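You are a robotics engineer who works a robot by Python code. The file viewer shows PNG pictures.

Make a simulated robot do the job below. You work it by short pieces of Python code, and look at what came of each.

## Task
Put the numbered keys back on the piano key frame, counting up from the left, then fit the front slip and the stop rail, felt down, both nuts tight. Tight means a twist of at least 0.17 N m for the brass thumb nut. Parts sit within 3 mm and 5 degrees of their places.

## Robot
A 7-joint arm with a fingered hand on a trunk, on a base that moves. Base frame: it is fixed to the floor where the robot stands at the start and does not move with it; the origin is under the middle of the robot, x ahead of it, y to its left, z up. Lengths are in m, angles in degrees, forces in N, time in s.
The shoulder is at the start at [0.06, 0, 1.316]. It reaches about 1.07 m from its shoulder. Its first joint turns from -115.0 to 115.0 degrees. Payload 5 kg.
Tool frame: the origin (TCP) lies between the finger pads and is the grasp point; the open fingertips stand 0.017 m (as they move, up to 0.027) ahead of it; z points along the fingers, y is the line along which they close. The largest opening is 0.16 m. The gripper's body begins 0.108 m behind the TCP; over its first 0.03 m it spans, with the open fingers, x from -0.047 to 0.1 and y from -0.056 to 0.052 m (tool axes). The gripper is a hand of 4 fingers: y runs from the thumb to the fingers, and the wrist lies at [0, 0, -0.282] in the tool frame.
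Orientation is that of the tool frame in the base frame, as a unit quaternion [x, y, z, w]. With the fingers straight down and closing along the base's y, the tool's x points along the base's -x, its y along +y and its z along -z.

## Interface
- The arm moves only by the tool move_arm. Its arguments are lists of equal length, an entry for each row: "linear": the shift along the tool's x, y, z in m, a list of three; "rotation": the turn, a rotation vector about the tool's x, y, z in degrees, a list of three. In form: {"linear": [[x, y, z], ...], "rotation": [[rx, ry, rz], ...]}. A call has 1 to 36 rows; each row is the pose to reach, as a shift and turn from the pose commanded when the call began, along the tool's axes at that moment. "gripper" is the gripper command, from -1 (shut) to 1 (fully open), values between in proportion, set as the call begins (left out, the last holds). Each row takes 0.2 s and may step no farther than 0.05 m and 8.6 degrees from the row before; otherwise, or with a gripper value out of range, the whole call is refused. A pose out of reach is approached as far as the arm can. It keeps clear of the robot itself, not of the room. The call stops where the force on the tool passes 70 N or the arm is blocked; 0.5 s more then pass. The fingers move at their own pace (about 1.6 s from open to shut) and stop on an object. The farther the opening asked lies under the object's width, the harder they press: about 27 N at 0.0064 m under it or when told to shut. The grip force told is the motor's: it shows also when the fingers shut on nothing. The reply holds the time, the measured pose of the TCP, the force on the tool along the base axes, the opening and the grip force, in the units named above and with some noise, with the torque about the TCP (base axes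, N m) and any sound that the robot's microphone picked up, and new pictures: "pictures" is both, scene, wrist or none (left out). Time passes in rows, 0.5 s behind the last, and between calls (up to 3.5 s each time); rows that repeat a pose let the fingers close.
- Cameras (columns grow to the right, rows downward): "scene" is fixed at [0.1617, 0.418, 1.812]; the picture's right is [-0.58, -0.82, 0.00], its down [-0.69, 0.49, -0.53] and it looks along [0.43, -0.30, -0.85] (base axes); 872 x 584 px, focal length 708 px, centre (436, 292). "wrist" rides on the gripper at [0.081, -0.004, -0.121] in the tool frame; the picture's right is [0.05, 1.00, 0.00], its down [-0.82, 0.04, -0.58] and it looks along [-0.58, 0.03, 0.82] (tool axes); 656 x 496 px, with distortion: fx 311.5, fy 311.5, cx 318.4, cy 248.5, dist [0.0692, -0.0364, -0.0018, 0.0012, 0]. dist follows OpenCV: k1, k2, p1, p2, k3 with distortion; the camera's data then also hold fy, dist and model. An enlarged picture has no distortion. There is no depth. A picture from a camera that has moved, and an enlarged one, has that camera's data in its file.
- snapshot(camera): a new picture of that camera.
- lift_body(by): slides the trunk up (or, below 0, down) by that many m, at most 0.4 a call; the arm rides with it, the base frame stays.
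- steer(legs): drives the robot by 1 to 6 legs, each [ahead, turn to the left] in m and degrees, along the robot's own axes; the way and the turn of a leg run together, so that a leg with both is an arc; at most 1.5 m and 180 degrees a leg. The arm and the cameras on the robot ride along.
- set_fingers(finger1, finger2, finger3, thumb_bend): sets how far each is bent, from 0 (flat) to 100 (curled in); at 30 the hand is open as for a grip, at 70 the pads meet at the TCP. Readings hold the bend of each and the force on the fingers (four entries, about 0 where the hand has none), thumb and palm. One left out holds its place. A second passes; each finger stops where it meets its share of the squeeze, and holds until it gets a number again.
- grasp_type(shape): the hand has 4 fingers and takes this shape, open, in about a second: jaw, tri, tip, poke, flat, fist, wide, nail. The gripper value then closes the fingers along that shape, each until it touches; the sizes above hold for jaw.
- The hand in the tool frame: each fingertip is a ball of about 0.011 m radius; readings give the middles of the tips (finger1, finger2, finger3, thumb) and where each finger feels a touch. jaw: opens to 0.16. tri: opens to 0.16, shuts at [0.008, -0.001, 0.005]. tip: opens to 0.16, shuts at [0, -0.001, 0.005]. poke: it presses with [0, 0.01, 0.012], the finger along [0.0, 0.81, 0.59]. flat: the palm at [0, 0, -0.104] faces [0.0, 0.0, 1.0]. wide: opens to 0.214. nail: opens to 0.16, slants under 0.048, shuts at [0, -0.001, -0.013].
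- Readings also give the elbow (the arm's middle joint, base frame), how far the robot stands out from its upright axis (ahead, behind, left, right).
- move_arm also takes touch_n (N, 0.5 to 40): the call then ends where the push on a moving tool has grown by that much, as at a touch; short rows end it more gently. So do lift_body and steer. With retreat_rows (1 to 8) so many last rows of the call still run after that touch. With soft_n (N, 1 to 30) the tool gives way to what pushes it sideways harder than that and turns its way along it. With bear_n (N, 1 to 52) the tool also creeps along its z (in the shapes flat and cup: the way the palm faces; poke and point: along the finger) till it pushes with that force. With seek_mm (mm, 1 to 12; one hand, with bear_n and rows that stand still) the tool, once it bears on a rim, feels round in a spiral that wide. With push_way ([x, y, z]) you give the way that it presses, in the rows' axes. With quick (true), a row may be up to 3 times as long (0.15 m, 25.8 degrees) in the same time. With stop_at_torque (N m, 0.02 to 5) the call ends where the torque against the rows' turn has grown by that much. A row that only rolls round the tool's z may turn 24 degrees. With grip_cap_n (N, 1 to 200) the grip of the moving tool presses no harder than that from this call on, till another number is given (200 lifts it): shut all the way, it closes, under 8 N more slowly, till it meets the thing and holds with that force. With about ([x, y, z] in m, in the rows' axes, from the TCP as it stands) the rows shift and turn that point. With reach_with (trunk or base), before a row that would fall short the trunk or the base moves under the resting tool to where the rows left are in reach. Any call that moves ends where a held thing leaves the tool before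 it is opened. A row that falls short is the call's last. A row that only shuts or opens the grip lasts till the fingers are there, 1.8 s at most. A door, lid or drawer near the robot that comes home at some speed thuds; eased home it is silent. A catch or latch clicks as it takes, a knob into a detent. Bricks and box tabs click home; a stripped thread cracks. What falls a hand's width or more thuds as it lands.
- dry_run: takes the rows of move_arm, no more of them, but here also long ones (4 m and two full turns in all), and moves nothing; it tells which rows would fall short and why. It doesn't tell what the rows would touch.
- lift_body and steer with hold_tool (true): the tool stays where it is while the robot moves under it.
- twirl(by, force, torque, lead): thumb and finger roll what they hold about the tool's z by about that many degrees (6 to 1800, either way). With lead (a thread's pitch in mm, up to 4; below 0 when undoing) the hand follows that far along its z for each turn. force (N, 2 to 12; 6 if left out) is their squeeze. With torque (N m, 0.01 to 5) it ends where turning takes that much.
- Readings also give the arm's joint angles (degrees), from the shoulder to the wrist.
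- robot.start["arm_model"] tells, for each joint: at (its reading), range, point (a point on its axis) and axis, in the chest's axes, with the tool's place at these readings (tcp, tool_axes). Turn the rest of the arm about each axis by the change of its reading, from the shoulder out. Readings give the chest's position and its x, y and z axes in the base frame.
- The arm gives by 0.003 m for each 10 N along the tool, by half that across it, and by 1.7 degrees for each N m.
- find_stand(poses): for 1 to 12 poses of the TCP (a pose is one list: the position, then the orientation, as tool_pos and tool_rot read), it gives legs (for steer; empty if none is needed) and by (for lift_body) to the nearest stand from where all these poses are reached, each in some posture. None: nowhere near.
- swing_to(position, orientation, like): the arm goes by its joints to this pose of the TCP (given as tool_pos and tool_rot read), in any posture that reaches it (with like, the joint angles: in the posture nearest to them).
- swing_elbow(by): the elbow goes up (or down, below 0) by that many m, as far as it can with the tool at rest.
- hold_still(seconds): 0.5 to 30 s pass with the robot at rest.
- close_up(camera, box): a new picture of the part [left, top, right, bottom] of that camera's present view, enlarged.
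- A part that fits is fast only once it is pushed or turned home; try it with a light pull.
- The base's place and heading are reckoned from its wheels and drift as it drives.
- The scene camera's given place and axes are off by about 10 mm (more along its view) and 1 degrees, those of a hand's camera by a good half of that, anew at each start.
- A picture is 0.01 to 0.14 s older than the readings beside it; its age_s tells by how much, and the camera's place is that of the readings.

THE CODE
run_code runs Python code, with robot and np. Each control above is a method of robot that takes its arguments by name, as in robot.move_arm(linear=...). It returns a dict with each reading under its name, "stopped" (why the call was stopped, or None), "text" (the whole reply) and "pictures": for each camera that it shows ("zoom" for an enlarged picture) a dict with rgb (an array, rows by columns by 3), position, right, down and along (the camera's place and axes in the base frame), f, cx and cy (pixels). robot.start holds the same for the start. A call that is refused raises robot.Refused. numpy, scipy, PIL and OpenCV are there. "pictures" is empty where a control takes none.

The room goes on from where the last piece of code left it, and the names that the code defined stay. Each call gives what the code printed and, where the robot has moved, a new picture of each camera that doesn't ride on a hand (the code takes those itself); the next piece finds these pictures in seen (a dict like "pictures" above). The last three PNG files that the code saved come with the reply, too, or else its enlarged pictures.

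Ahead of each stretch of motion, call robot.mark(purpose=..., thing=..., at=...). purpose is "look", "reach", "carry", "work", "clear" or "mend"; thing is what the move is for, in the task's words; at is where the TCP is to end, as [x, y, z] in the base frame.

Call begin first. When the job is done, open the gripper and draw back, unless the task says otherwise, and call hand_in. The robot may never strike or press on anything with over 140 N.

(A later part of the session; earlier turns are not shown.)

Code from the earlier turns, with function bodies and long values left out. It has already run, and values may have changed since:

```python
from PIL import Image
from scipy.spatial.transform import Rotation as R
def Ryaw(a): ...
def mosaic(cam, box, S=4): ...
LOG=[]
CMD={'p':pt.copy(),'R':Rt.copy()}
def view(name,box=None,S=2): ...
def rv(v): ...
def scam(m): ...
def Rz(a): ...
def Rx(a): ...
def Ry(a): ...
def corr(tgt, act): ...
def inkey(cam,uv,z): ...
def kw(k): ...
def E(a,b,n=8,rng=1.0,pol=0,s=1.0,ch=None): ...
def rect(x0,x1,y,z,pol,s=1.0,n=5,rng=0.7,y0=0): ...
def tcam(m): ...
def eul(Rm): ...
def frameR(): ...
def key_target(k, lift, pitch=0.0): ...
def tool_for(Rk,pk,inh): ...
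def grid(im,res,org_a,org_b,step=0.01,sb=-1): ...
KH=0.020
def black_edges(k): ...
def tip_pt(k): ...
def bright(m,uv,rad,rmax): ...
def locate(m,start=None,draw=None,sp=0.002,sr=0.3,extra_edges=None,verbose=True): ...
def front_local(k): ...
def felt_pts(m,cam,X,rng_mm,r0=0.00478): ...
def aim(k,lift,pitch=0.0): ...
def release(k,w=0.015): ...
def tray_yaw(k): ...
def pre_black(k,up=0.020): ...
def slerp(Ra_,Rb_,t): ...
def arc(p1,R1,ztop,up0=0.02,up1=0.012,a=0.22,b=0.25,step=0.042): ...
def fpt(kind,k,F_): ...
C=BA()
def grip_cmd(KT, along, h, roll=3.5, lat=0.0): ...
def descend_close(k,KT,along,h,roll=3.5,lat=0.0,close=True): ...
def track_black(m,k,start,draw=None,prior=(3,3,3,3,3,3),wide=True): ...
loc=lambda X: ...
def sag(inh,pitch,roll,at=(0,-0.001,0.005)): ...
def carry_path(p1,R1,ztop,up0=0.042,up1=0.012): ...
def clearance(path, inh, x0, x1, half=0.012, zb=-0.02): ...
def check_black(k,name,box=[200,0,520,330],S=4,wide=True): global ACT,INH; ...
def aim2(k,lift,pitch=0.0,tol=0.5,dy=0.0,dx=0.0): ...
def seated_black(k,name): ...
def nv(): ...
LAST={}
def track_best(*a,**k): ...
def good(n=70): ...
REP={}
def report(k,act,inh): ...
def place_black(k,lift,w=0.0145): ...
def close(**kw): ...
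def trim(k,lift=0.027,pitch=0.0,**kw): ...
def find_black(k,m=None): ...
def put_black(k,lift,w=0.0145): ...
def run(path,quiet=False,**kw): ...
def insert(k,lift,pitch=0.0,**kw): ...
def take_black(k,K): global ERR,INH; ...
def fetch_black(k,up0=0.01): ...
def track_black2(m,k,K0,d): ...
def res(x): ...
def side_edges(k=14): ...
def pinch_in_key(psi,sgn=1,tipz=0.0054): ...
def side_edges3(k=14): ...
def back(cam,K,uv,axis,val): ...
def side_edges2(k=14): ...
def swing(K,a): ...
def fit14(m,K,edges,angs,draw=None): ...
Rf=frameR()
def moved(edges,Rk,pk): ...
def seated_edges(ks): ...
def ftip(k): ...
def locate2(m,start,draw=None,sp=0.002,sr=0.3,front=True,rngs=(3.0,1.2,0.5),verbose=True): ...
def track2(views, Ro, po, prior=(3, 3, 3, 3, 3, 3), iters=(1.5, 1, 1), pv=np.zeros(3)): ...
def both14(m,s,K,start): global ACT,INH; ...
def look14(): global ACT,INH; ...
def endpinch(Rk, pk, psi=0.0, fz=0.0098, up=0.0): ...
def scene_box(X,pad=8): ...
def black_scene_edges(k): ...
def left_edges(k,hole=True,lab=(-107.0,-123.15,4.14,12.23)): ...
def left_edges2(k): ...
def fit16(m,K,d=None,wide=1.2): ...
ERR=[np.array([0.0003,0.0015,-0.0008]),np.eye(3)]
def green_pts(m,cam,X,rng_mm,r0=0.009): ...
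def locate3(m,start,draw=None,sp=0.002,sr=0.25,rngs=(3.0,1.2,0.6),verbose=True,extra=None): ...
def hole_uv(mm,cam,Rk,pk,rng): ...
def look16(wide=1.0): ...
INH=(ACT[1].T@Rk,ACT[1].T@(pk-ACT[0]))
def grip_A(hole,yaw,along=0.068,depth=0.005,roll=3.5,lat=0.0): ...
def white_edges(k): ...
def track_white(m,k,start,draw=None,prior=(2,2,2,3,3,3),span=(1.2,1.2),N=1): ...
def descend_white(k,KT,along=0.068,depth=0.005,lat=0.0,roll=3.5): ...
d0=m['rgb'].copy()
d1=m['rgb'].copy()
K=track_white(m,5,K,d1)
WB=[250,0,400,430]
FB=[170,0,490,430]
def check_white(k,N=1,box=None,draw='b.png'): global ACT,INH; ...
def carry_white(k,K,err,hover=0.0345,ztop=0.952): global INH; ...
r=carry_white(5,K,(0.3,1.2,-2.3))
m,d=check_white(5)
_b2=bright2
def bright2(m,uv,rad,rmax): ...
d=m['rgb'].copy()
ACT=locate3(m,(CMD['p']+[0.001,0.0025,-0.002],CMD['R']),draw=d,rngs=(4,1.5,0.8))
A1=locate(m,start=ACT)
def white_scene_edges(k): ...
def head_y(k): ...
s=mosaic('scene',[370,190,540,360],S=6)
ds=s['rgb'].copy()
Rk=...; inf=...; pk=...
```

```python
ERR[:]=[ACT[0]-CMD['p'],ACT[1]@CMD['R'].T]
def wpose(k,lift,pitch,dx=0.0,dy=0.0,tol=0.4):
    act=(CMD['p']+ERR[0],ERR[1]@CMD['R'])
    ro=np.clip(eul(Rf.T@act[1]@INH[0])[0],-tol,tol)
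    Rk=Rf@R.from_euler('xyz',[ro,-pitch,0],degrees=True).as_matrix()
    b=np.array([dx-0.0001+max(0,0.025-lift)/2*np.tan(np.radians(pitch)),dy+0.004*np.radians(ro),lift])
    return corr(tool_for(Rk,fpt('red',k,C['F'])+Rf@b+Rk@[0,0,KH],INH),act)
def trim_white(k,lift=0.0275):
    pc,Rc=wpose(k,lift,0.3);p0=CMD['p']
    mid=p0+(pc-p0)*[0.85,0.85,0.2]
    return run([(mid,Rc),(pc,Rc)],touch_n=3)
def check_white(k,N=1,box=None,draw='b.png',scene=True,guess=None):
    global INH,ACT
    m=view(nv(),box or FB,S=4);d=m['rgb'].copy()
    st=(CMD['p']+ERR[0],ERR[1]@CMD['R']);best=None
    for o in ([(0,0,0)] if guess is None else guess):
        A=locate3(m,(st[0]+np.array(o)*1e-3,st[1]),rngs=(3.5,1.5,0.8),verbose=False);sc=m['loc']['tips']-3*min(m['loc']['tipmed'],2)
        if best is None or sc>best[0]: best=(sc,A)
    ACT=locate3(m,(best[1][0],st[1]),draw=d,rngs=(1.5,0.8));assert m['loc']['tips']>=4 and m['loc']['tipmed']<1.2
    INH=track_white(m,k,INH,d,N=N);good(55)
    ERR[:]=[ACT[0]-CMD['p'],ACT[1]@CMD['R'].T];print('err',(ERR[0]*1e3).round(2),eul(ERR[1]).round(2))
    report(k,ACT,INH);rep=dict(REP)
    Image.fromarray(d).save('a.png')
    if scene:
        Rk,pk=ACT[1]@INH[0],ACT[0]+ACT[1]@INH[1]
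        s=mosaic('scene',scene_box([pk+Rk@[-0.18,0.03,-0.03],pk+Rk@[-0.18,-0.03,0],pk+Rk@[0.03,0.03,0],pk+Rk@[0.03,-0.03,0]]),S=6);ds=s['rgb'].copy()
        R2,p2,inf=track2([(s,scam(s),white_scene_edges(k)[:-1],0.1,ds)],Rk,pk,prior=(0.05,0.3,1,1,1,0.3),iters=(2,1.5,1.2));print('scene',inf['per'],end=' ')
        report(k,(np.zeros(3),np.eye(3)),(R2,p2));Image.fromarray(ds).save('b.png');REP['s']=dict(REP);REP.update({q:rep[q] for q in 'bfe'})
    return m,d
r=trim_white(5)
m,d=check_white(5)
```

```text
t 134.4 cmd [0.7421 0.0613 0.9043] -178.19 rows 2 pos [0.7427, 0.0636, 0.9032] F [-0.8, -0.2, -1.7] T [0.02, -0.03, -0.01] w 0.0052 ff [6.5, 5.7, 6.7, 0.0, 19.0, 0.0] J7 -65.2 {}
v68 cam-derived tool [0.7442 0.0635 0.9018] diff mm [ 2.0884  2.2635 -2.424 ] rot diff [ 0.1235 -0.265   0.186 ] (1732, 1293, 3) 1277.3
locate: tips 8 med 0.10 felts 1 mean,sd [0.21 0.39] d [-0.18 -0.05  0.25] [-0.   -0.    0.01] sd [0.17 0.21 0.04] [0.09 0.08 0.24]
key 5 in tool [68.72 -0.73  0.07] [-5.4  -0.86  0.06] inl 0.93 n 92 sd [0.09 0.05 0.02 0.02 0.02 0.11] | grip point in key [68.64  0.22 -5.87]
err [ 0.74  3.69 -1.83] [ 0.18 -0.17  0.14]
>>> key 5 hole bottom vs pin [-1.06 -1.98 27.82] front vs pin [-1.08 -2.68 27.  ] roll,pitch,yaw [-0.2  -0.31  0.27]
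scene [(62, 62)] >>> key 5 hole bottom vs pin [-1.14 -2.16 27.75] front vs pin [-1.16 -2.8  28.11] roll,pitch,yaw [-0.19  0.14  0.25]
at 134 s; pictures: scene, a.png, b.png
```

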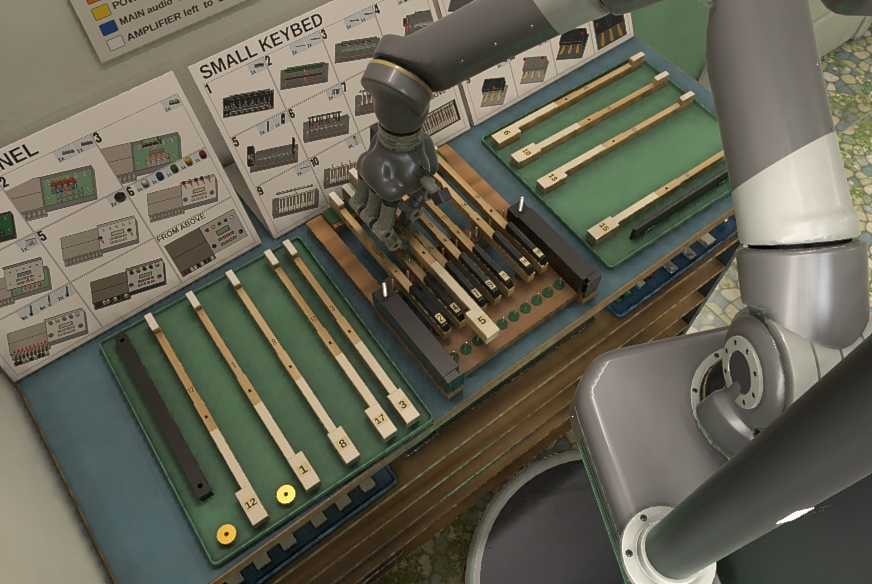

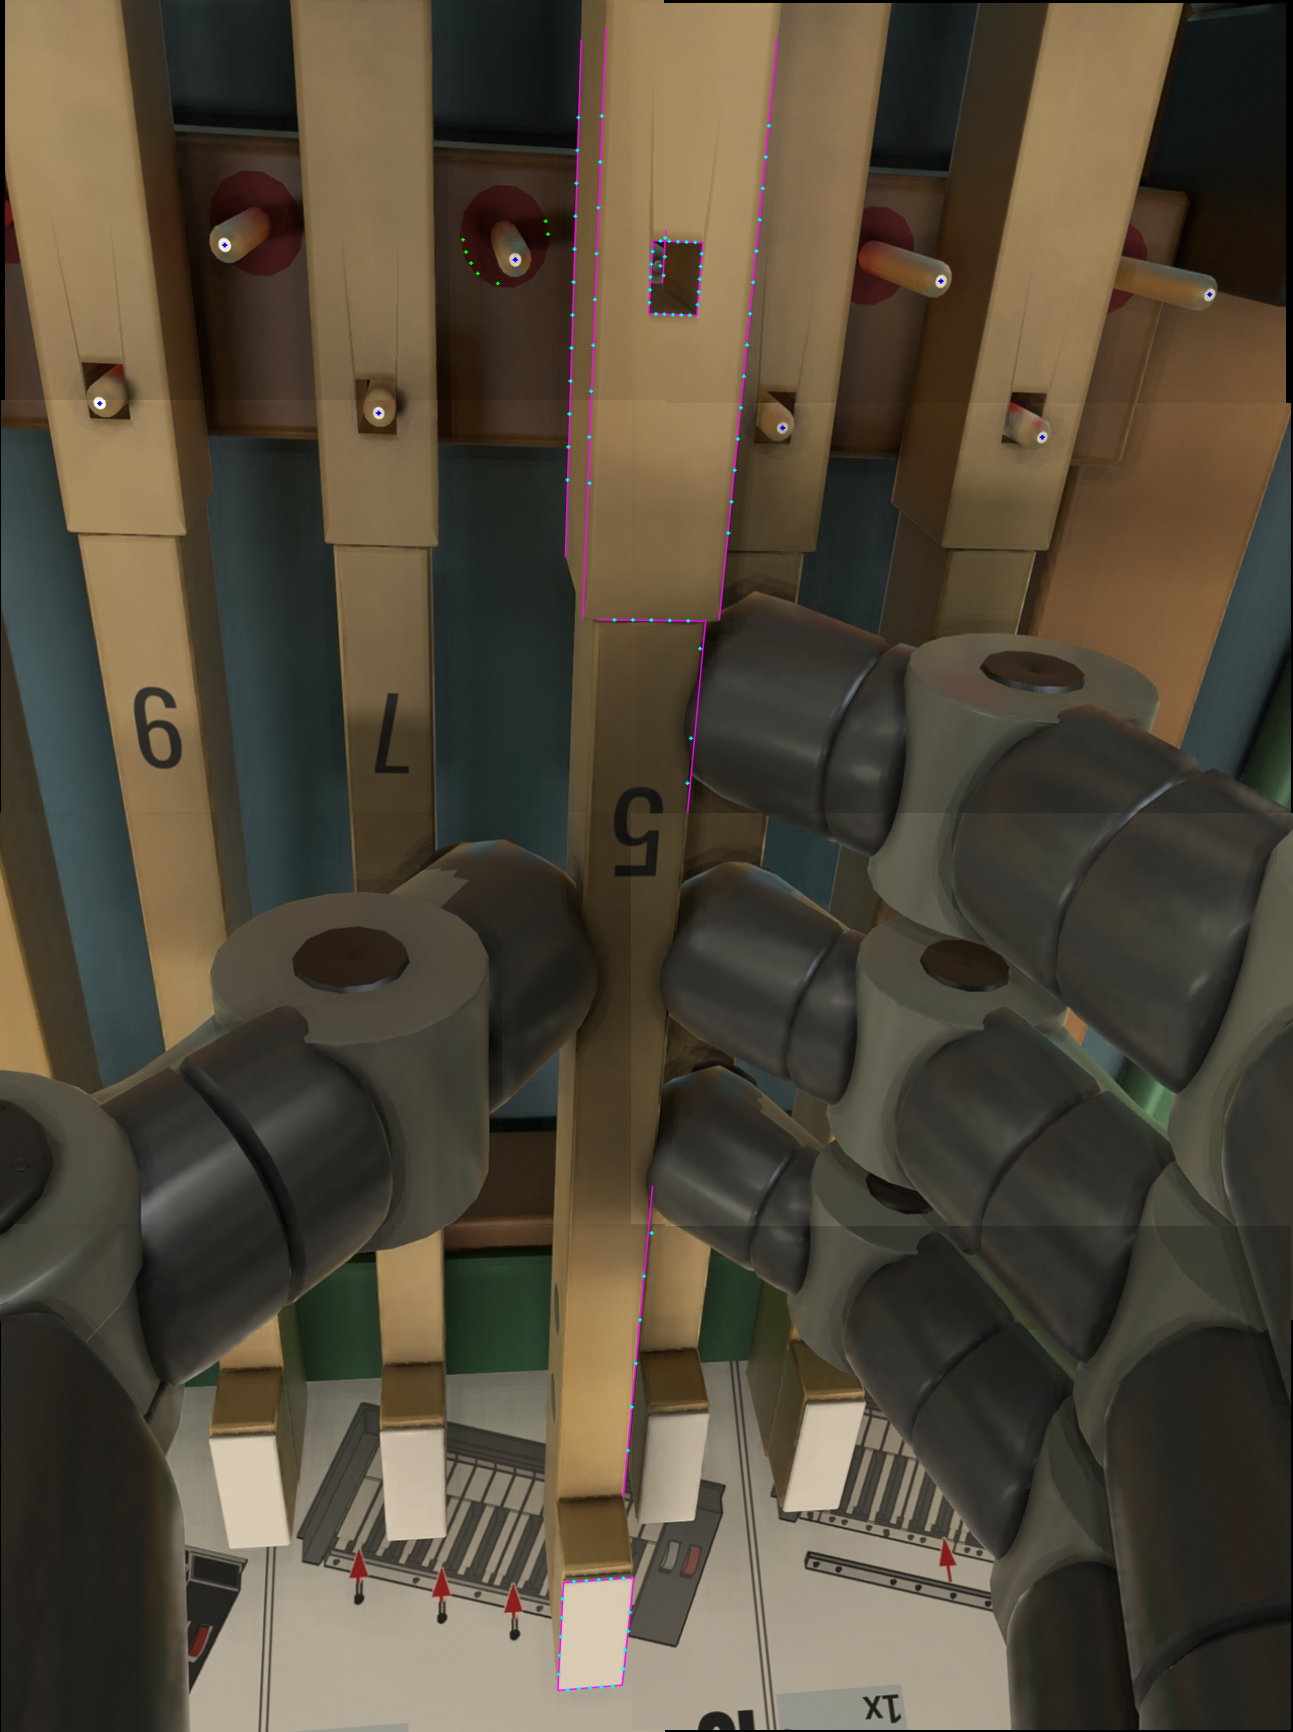

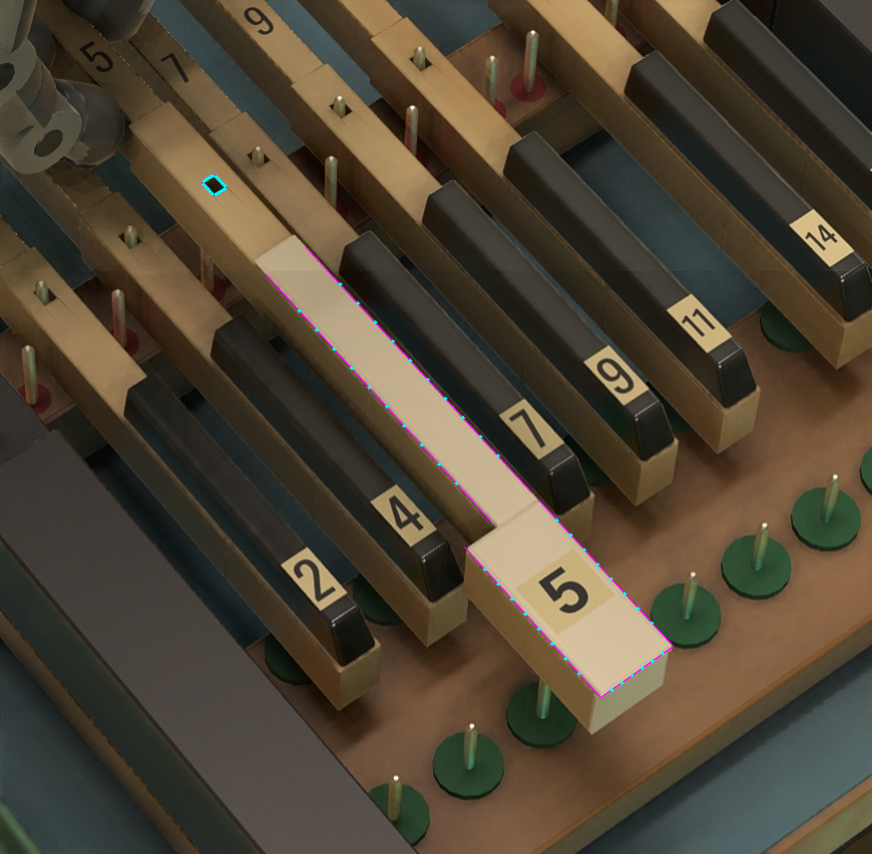

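```python
def damp(k,lift=0.0275):
    # the arm overshoots small sideways shifts: expect a part of the correction to come by itself
    pc,Rc=wpose(k,lift,0.3);dp=pc-CMD['p'];dy=eul(Rc@CMD['R'].T)[2]
    ERR[0]=ERR[0]+np.r_[np.clip(0.33*dp[:2],-0.00085,0.00085),0];ERR[1]=Rz(np.clip(0.4*dy,-0.12,0.12))@ERR[1]
damp(5)
r=run([wpose(5,0.0262,0.3),wpose(5,0.0222,0.3)],touch_n=3)
m,d=check_white(5)
```

```text
t 135.2 cmd [0.7427 0.0624 0.8986] -178.35 rows 2 pos [0.7428, 0.064, 0.8981] F [1.5, -0.2, 2.2] T [-0.03, 0.11, 0.0] w 0.0052 ff [7.0, 5.9, 6.1, 0.0, 19.0, 0.0] J7 -64.9 {}
v69 cam-derived tool [0.7434 0.0638 0.8972] diff mm [ 0.6539  1.4036 -1.4122] rot diff [ 0.0042 -0.071   0.2869] (1732, 1293, 3) 1277.3
locate: tips 8 med 0.11 felts 1 mean,sd [0.12 0.41] d [-0.08  0.04  0.23] [-0.01 -0.    0.03] sd [0.16 0.2  0.04] [0.07 0.07 0.24]
key 5 in tool [68.59 -0.92 -1.69] [-5.21  0.54  0.24] inl 0.95 n 93 sd [0.09 0.05 0.01 0.03 0.02 0.11] | grip point in key [68.65  0.17 -5.96]
err [ 0.3   2.98 -1.07] [ 0.1  -0.13  0.27]
>>> key 5 hole bottom vs pin [-1.22 -1.84 24.75] front vs pin [-1.23 -3.23 27.62] roll,pitch,yaw [-0.09  1.12  0.54]
scene [(62, 62)] >>> key 5 hole bottom vs pin [-1.26 -2.04 24.71] front vs pin [-1.24 -3.35 28.83] roll,pitch,yaw [-0.09  1.6   0.51]
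at 135 s; pictures: scene, a.png, b.png
```

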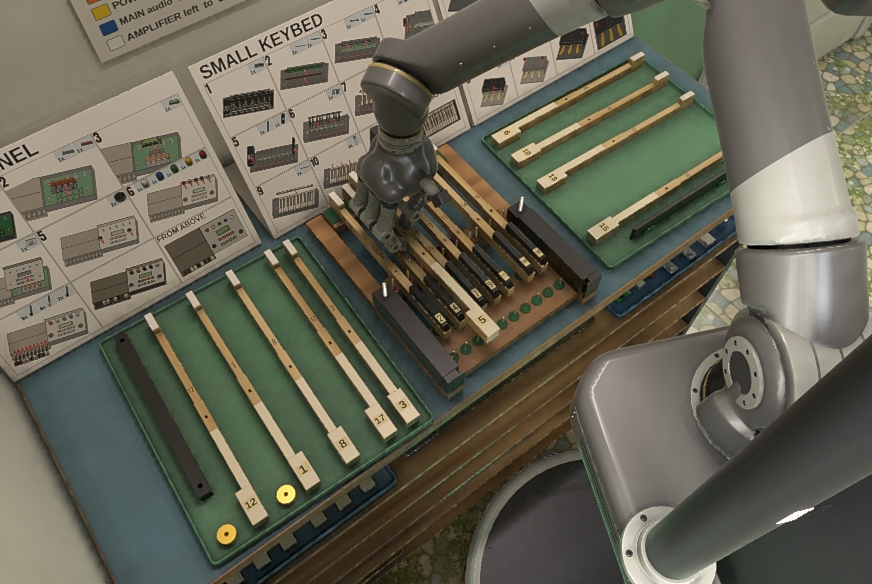

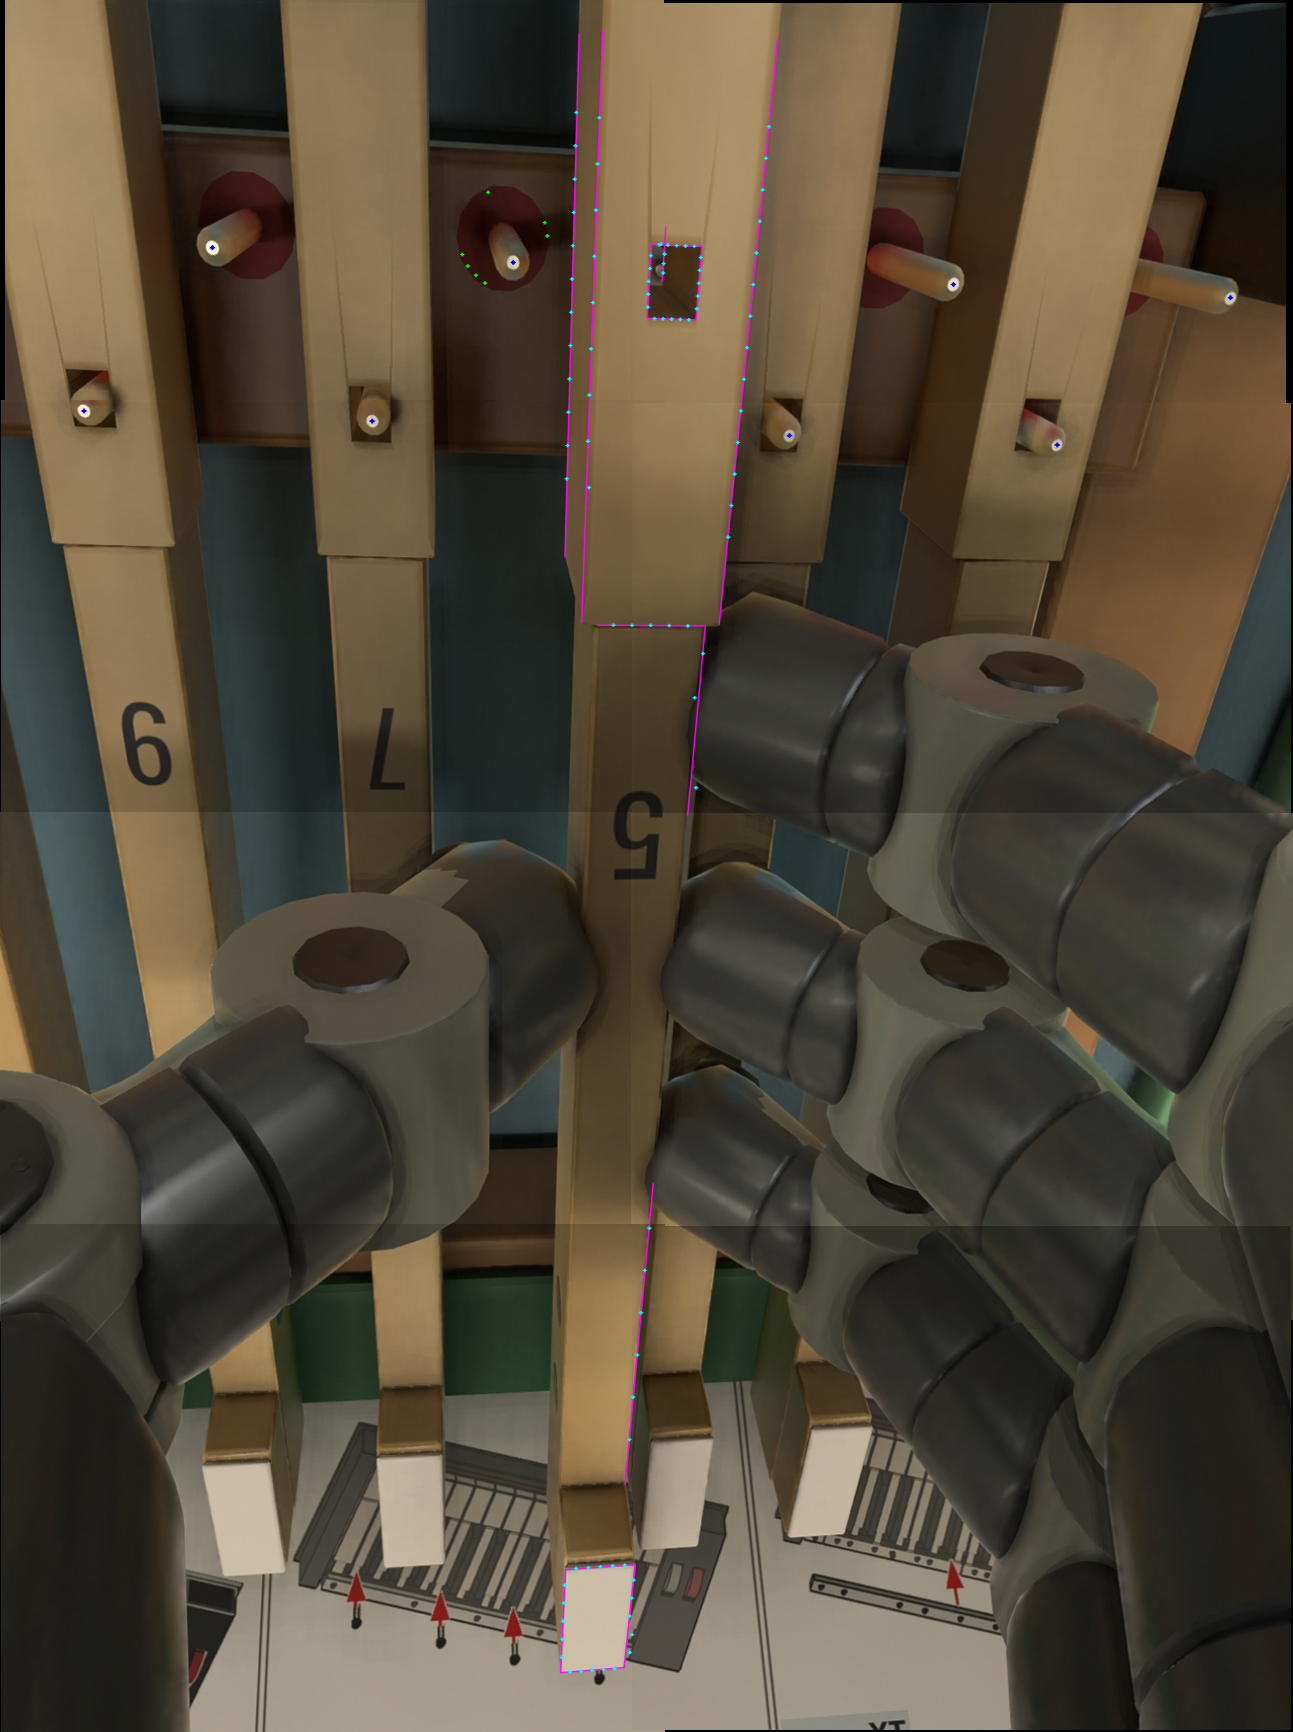

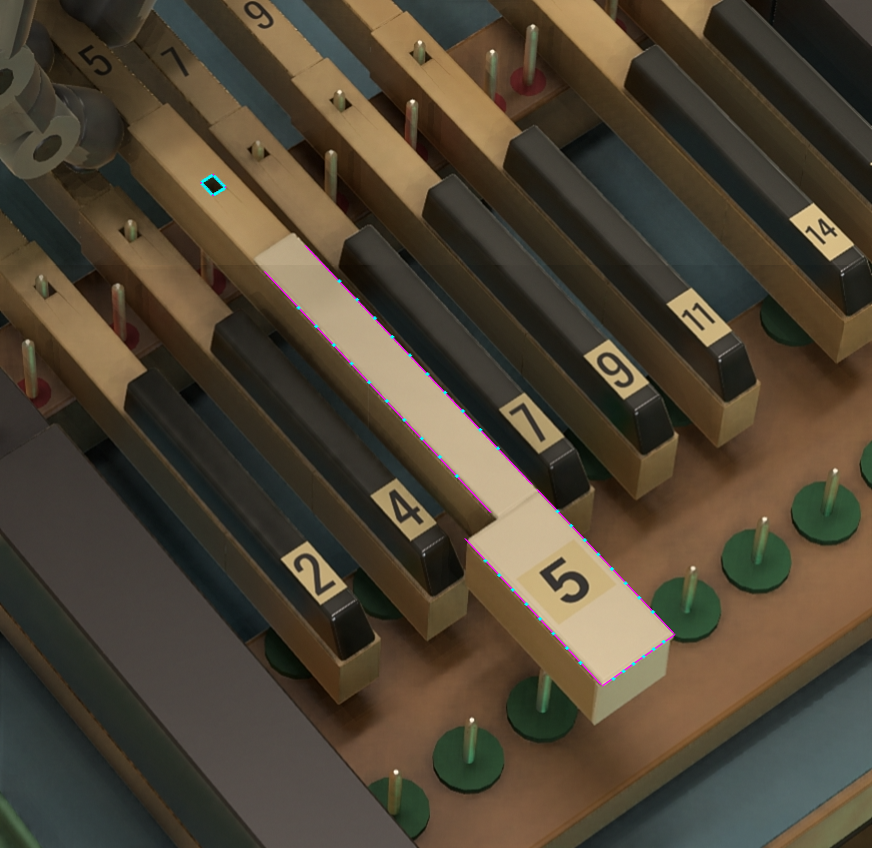

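```python
INH=(Ryaw(180)@R.from_euler('xyz',[-5.35,-0.75,0.1],degrees=True).as_matrix(),np.array([68.7,-0.77,-0.05])*1e-3)
ERR[0][2]=-0.0017;ERR[1]=Rz(0.27)@Rx(0.1)@Ry(-0.05)
report(5,(CMD['p']+ERR[0],ERR[1]@CMD['R']),INH)
a=wpose(5,0.0256,0.3);b=wpose(5,0.0222,0.3);print((a[0]-CMD['p'])*1e3)
r=run([a,a,b],touch_n=3.5)
m,d=check_white(5)
```

```text
>>> key 5 hole bottom vs pin [-0.93 -1.6  22.6 ] front vs pin [-0.95 -2.34 22.4 ] roll,pitch,yaw [-0.22 -0.07  0.29]
[0.7208 1.2555 3.2789]
t 136.2 cmd [0.7435 0.0636 0.8985] -178.64 rows 3 pos [0.7436, 0.0636, 0.8966] F [-0.4, -0.3, -1.5] T [0.01, -0.05, -0.04] w 0.0051 ff [7.0, 5.8, 6.4, 0.0, 18.7, 0.1] J7 -64.4 {}
v70 cam-derived tool [0.743  0.0644 0.8964] diff mm [-0.4976  0.7339 -2.124 ] rot diff [0.0516 0.193  0.0511] (1732, 1293, 3) 1277.3
locate: tips 9 med 0.13 felts 2 mean,sd [-0.    0.28] d [ 0.04  0.08 -0.24] [ 0.   -0.   -0.01] sd [0.13 0.2  0.04] [0.07 0.06 0.24]
key 5 in tool [68.7  -0.5  -0.15] [-5.29 -0.66 -0.13] inl 0.92 n 92 sd [0.1  0.05 0.02 0.02 0.02 0.11] | grip point in key [68.64  0.2  -5.85]
err [-0.22  1.95 -1.89] [0.14 0.03 0.03]
>>> key 5 hole bottom vs pin [-0.71 -0.45 22.23] front vs pin [-0.67  0.74 21.93] roll,pitch,yaw [-0.12 -0.11 -0.46]
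scene [(62, 62)] >>> key 5 hole bottom vs pin [-0.64 -0.66 22.18] front vs pin [-0.59  0.5  23.45] roll,pitch,yaw [-0.11  0.5  -0.45]
at 136 s; pictures: scene, a.png, b.png
```

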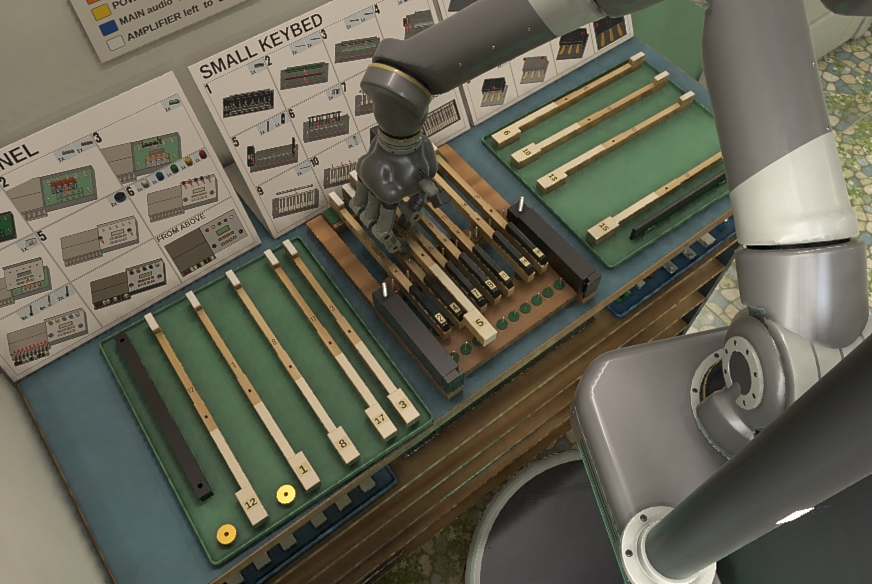

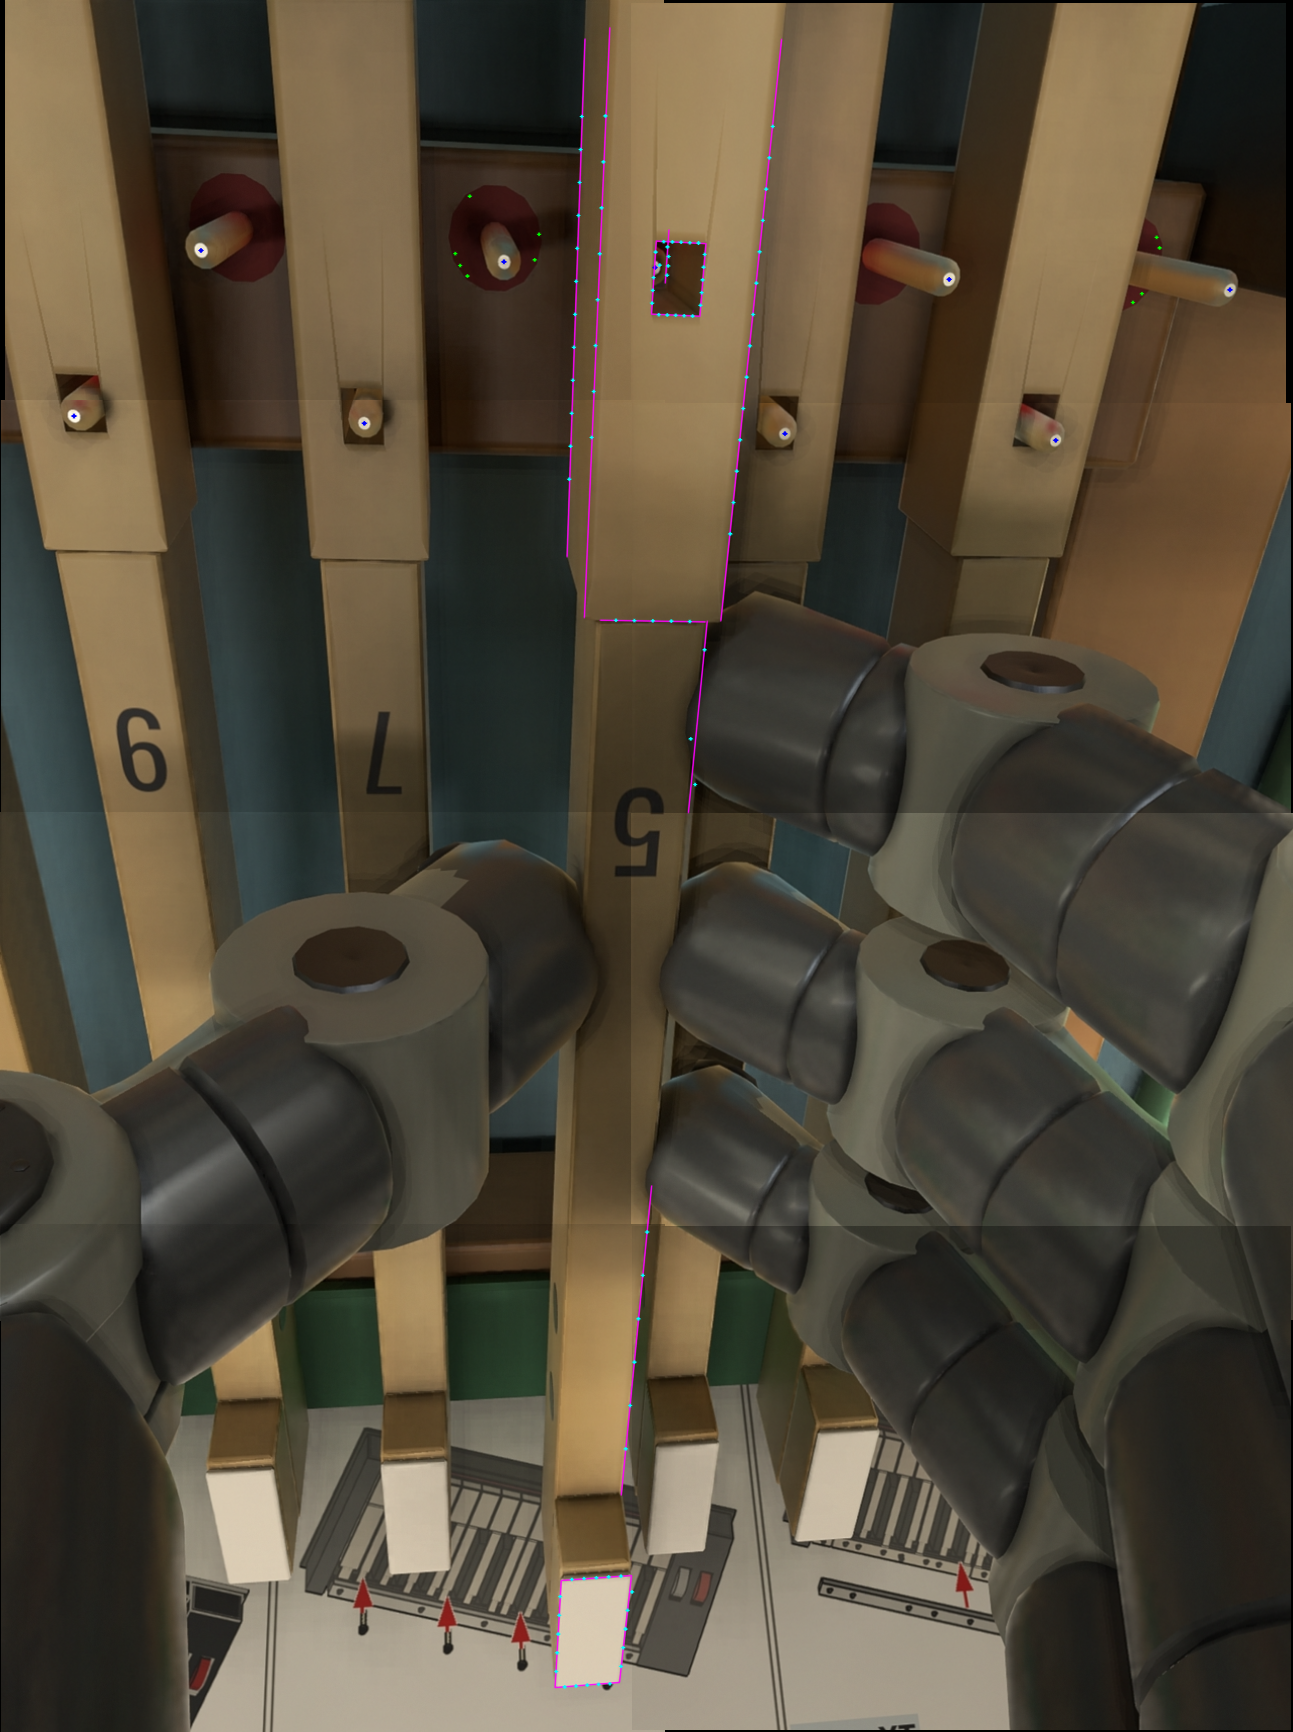

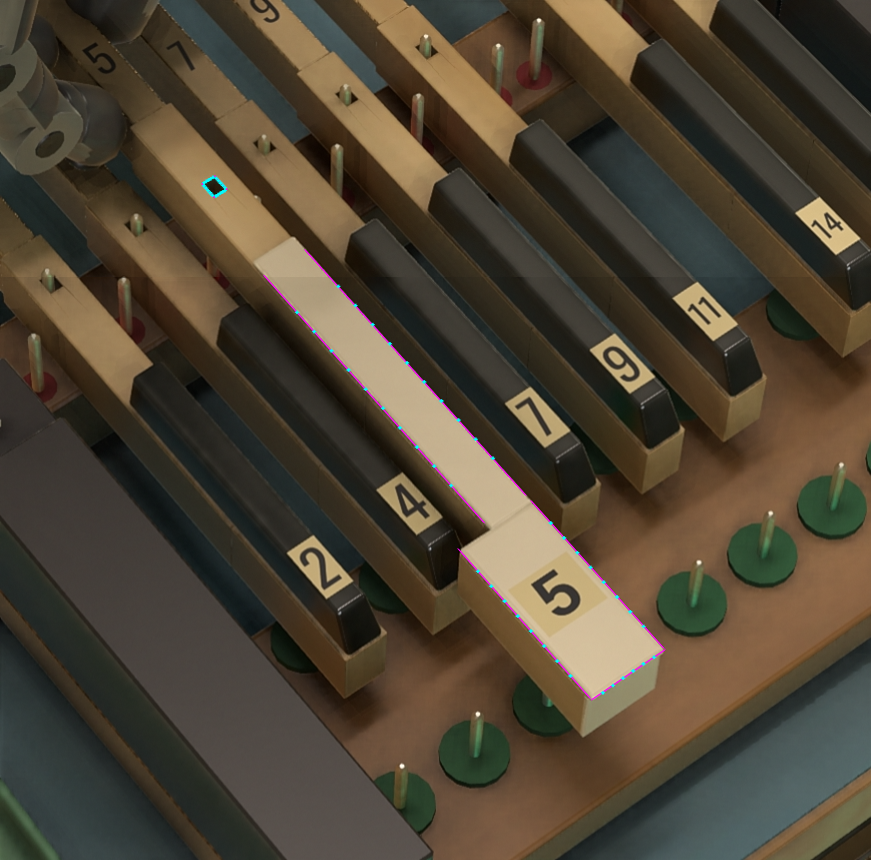

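```python
pp=None
for i,(p,Rm,q) in enumerate(LOG):
    e=(np.array(q['tool_pos'])-p)*1e3
    print(i,q['time_s'],'mv',None if pp is None else ((p-pp)*1e3).round(0),'at',p.round(2),'err',e.round(1),'J',np.round(q['joint angles']).astype(int),'S' if q['stopped'] else '')
    pp=p
```

```text
0 7.1 mv None at [ 0.66 -0.28  0.98] err [-0.6  0.9  1.9] J [ 38  34  43 108 -46  58 -23] 
1 9.3 mv [ 85. 280.  -5.] at [0.74 0.   0.98] err [ 0.  -1.1 -2.5] J [ -2  36  34 102 -41  59  54] 
2 12.1 mv [ -7. 397. -70.] at [0.74 0.4  0.9 ] err [ 1.   1.3 -1.6] J [-50  60  22  64 -42  71 122] 
3 13.8 mv [-161.   18.  -23.] at [0.58 0.41 0.88] err [0.2 0.9 1.1] J [-59  50  23  88 -41  58 144] 
4 15.1 mv [  1.  -1. -22.] at [0.58 0.41 0.86] err [0.7 1.5 0.6] J [-58  52  23  88 -42  57 145] 
5 15.4 mv [ 0. -1.  0.] at [0.58 0.41 0.86] err [ 1.4  0.5 -0.3] J [-58  52  23  88 -42  56 145] 
6 16.7 mv [0. 0. 0.] at [0.58 0.41 0.86] err [ 1.4  0.5 -0.5] J [-58  52  23  88 -42  56 145] 
7 20.0 mv [  31. -339.   58.] at [0.61 0.07 0.92] err [-1.3  1.5  0.5] J [-24  27  21 124 -36  41 120] 
8 20.9 mv [ 2. -1. -3.] at [0.61 0.07 0.91] err [-0.3  1.2 -0. ] J [-25  27  20 124 -38  39 122] 
9 22.1 mv [ -1.   0. -14.] at [0.61 0.07 0.9 ] err [ 0.8  1.3 -0.7] J [-27  29  18 125 -39  37 125] 
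10 23.0 mv [  0.   0. -11.] at [0.61 0.07 0.89] err [ 1.5  1.4 -0.6] J [-28  30  17 124 -40  36 126] 
11 24.2 mv [0. 0. 0.] at [0.61 0.07 0.89] err [ 1.5  1.6 -0.5] J [-27  30  18 124 -39  36 125] 
12 28.3 mv [ 128. -390.  -10.] at [ 0.74 -0.32  0.88] err [ 1.7 -1.   1. ] J [  3  48   0  87 -16  56 141] 
13 29.6 mv [  2.   1. -20.] at [ 0.74 -0.32  0.86] err [ 0.2  0.3 -1. ] J [  3  50  -1  87 -16  54 141] 
14 30.6 mv [0. 0. 0.] at [ 0.74 -0.32  0.86] err [ 0.3  0.4 -1.1] J [  2  50  -1  87 -16  54 141] 
15 34.8 mv [-130.  419.   58.] at [0.61 0.1  0.92] err [ 1.5 -0.  -0.5] J [-26  28  22 123 -37  40 125] 
16 36.1 mv [ -1.   0. -21.] at [0.61 0.1  0.9 ] err [-0.3  0.9  0.2] J [-28  31  20 123 -38  37 128] 
17 37.4 mv [0. 0. 0.] at [0.61 0.1  0.9 ] err [0.7 0.1 0.2] J [-28  30  20 123 -38  37 128] 
18 38.5 mv [ 0.  0. 20.] at [0.61 0.1  0.92] err [ 1.   1.4 -0.6] J [-27  28  22 123 -37  40 125] 
19 42.2 mv [  64. -419.  -37.] at [ 0.67 -0.32  0.88] err [0.9 0.4 1.2] J [  6  42   0 100 -15  48 141] 
20 43.6 mv [  1.  -1. -20.] at [ 0.67 -0.32  0.86] err [0.4 0.9 0.7] J [  6  44   0 100 -14  45 142] 
21 44.7 mv [0. 0. 0.] at [ 0.67 -0.32  0.86] err [ 2.   0.5 -0.5] J [  6  44   0 100 -14  45 142] 
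22 48.6 mv [-63. 349.  58.] at [0.61 0.03 0.92] err [ 1.1  2.8 -1.4] J [-20  26  20 126 -36  38 117] 
23 50.4 mv [  0.  -1. -28.] at [0.61 0.03 0.89] err [1.8 1.2 0.1] J [-21  30  19 126 -39  34 121] 
24 51.3 mv [0. 0. 0.] at [0.61 0.03 0.89] err [1.6 0.7 0.2] J [-21  30  18 126 -39  34 122] 
25 53.8 mv [-22. 249. -10.] at [0.59 0.28 0.88] err [-0.8  2.8 -0.7] J [-47  41  22 108 -39  46 142] 
26 55.0 mv [  1.  -2. -18.] at [0.59 0.28 0.86] err [ 0.5  3.  -1.6] J [-47  43  21 107 -40  44 143] 
27 55.9 mv [0. 0. 0.] at [0.59 0.28 0.86] err [ 0.6  3.  -1.3] J [-47  43  21 107 -40  44 143] 
28 58.6 mv [  23. -274.   59.] at [0.61 0.   0.92] err [0.4 1.3 2. ] J [-15  25  20 127 -34  37 111] 
29 59.2 mv [-0.  0. -4.] at [0.61 0.01 0.92] err [1.2 1.  0.1] J [-16  26  20 127 -36  37 112] 
30 60.6 mv [ -1.   0. -19.] at [0.61 0.01 0.9 ] err [0.8 1.1 0.2] J [-18  28  18 127 -37  34 115] 
31 62.1 mv [0. 0. 0.] at [0.61 0.01 0.9 ] err [0.2 0.3 1. ] J [-18  28  18 127 -37  34 115] 
32 65.8 mv [  -5. -321.  -17.] at [ 0.61 -0.32  0.88] err [ 2.1 -0.2 -1.2] J [  8  36  -2 112 -12  41 139] 
33 66.9 mv [ -0.  -1. -19.] at [ 0.61 -0.32  0.86] err [1.1 1.3 0.7] J [  9  39   0 111 -13  38 141] 
34 68.3 mv [0. 0. 0.] at [ 0.61 -0.32  0.86] err [1.2 1.4 0.2] J [  9  39   0 111 -13  38 141] 
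35 72.3 mv [  5. 296.  59.] at [ 0.61 -0.02  0.92] err [-0.3 -0.5 -1.1] J [-14  25  19 128 -38  37 112] 
36 72.8 mv [ 1.  1. -0.] at [ 0.61 -0.02  0.92] err [ 0.3  0.5 -2.1] J [-14  25  19 128 -37  37 111] 
37 74.1 mv [0. 0. 0.] at [ 0.61 -0.02  0.92] err [ 1.1 -0.1 -5.4] J [-14  26  19 128 -37  36 111] S
38 75.2 mv [ -1.  -1. -20.] at [ 0.61 -0.02  0.9 ] err [-0.1 -0.1  0. ] J [-15  27  18 128 -38  34 113] 
39 76.5 mv [0. 0. 0.] at [ 0.61 -0.02  0.9 ] err [ 0.1 -0.3  0.4] J [-15  27  17 128 -38  33 113] 
40 80.2 mv [ 194. -296.  -20.] at [ 0.81 -0.32  0.88] err [ 2.5  0.6 -1.1] J [  0  56  -1  71 -19  66 140] 
41 81.4 mv [ -1.  -1. -19.] at [ 0.8  -0.32  0.86] err [ 1.3  1.2 -0.8] J [  0  58  -1  71 -18  64 140] 
42 82.7 mv [0. 0. 0.] at [ 0.8  -0.32  0.86] err [ 1.3  1.5 -1.3] J [  0  58  -1  71 -18  64 140] 
43 86.6 mv [-192.  254.   58.] at [ 0.61 -0.06  0.92] err [0.7 0.2 0.9] J [ -9  24  17 129 -35  34 106] 
44 88.0 mv [0. 1. 6.] at [ 0.61 -0.06  0.92] err [ 1.7  0.5 -0.7] J [-13  24  15 128 -38  36 109] S
45 90.3 mv [ 1. 30. 61.] at [ 0.61 -0.03  0.98] err [2.4 3.3 0.5] J [-22  26  20 116 -54  72  69] 
46 93.6 mv [ -3.  28. -44.] at [ 0.61 -0.    0.94] err [ 0.6  0.7 -1.3] J [-25  33  25 118 -66  71  35] 
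47 95.8 mv [ -1. -22. -38.] at [ 0.61 -0.03  0.9 ] err [ 2.1  2.3 -0.5] J [-22  36  24 120 -68  63  38] 
48 97.5 mv [0. 0. 0.] at [ 0.61 -0.03  0.9 ] err [2.7 3.  1.6] J [-22  36  24 120 -68  63  39] 
49 101.5 mv [ 0.  0. 40.] at [ 0.61 -0.03  0.94] err [ 0.8  0.9 -0.4] J [-21  31  25 120 -64  67  32] 
50 105.0 mv [-13. -41. -28.] at [ 0.6  -0.07  0.91] err [-0.3  0.9 -0.3] J [ 59  69  57 118 -20  54 -49] 
51 105.8 mv [-2. -3. -5.] at [ 0.6  -0.07  0.91] err [0.5 0.6 0.3] J [ 58  64  56 121 -20  49 -45] 
52 107.5 mv [ -0.   1. -14.] at [ 0.6  -0.07  0.9 ] err [ 0.9  0.8 -0.7] J [ 57  65  55 121 -20  46 -45] S
53 108.3 mv [-2.  0. -4.] at [ 0.59 -0.07  0.89] err [ 1.8  1.8 -1.4] J [ 59  66  55 122 -20  44 -47] 
54 113.0 mv [-22. 417. -15.] at [0.57 0.35 0.88] err [1.3 0.7 0.1] J [-50  42  28 109 -58  41  78] 
55 114.4 mv [ -0.  -0. -24.] at [0.57 0.35 0.85] err [ 1.9  2.4 -0. ] J [-51  46  27 108 -61  39  82] 
56 119.2 mv [  18. -439.   59.] at [ 0.59 -0.09  0.91] err [-0.3  1.1 -2.8] J [ 13  23  31 139 -46  18  26] 
57 120.8 mv [ -1.   0. -25.] at [ 0.59 -0.09  0.89] err [ 0.   1.6 -2.7] J [  5  25  22 139 -50  12  33] 
58 123.1 mv [  4. -20.  66.] at [ 0.59 -0.11  0.95] err [ 1.3  1.3 -2.1] J [ 27  19  43 136 -36  28   8] 
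59 126.7 mv [  49. -339.  -83.] at [ 0.64 -0.45  0.87] err [ 0.2  2.7 -3.5] J [ 43  50  30  95 -45  48 -32] 
60 128.0 mv [ -0.  -2. -21.] at [ 0.64 -0.45  0.85] err [ 0.2  1.2 -3.1] J [ 42  52  29  95 -45  45 -31] 
61 129.3 mv [0. 0. 0.] at [ 0.64 -0.45  0.85] err [ 0.2  1.4 -3. ] J [ 42  52  29  95 -45  45 -31] 
62 133.6 mv [103. 517.  63.] at [0.74 0.07 0.91] err [ 1.   3.  -1.4] J [  5  52  51 101 -60  57 -65] 
63 134.4 mv [-1. -4. -7.] at [0.74 0.06 0.9 ] err [ 0.6  2.3 -1.1] J [  5  52  50 102 -60  57 -65] 
64 135.2 mv [ 1.  1. -6.] at [0.74 0.06 0.9 ] err [ 0.1  1.6 -0.5] J [  5  52  50 101 -60  57 -65] 
65 136.2 mv [ 1.  1. -0.] at [0.74 0.06 0.9 ] err [ 0.1 -0.  -1.9] J [  5  52  50 101 -60  57 -64]
at 136 s; pictures: none, as the robot has not moved
```

```python
EM=np.array([0.3,2.5,-1.8])*1e-3
def regress(rho=0.65):
    ERR[0]=EM+rho*(ERR[0]-EM);e=eul(ERR[1]);ERR[1]=R.from_euler('xyz',np.array([0.15,-0.05,0.1])*(1-rho)+rho*e,degrees=True).as_matrix()
INH=(Ryaw(180)@R.from_euler('xyz',[-5.3,-0.7,0.03],degrees=True).as_matrix(),np.array([68.7,-0.7,-0.1])*1e-3)
regress()
r=run([wpose(5,0.020,1.4),wpose(5,0.0178,2.8),wpose(5,0.0162,3.9)],touch_n=3.5)
m,d=check_white(5)
```

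```text
t 137.3 cmd [0.7427 0.0644 0.897 ] -178.35 rows 3 pos [0.7432, 0.0659, 0.8959] F [0.6, 0.6, -0.5] T [-0.02, -0.04, -0.04] w 0.0051 ff [6.7, 5.7, 6.7, 0.0, 19.0, 0.0] J7 -59.4 {}
v71 cam-derived tool [0.743  0.0648 0.8942] diff mm [ 0.2818  0.3185 -2.7982] rot diff [0.0879 0.3603 0.0438] (1732, 1293, 3) 1277.3
locate: tips 9 med 0.26 felts 1 mean,sd [0.79 0.27] d [0.08 0.05 0.04] [ 0.  0. -0.] sd [0.15 0.23 0.05] [0.07 0.06 0.26]
key 5 in tool [68.72 -0.78 -0.25] [-5.53 -0.66  0.08] inl 0.95 n 91 sd [0.11 0.05 0.02 0.02 0.02 0.11] | grip point in key [68.66  0.27 -5.94]
err [ 0.41  2.46 -1.94] [0.23 0.05 0.1 ]
>>> key 5 hole bottom vs pin [ 0.59  0.1  16.31] front vs pin [ 0.91 -0.13  6.48] roll,pitch,yaw [-0.27 -3.82  0.09]
scene [(61, 62)] >>> key 5 hole bottom vs pin [ 0.49 -0.04 16.22] front vs pin [ 0.71 -0.23  8.12] roll,pitch,yaw [-0.27 -3.14  0.07]
at 137 s; pictures: scene, a.png, b.png
```

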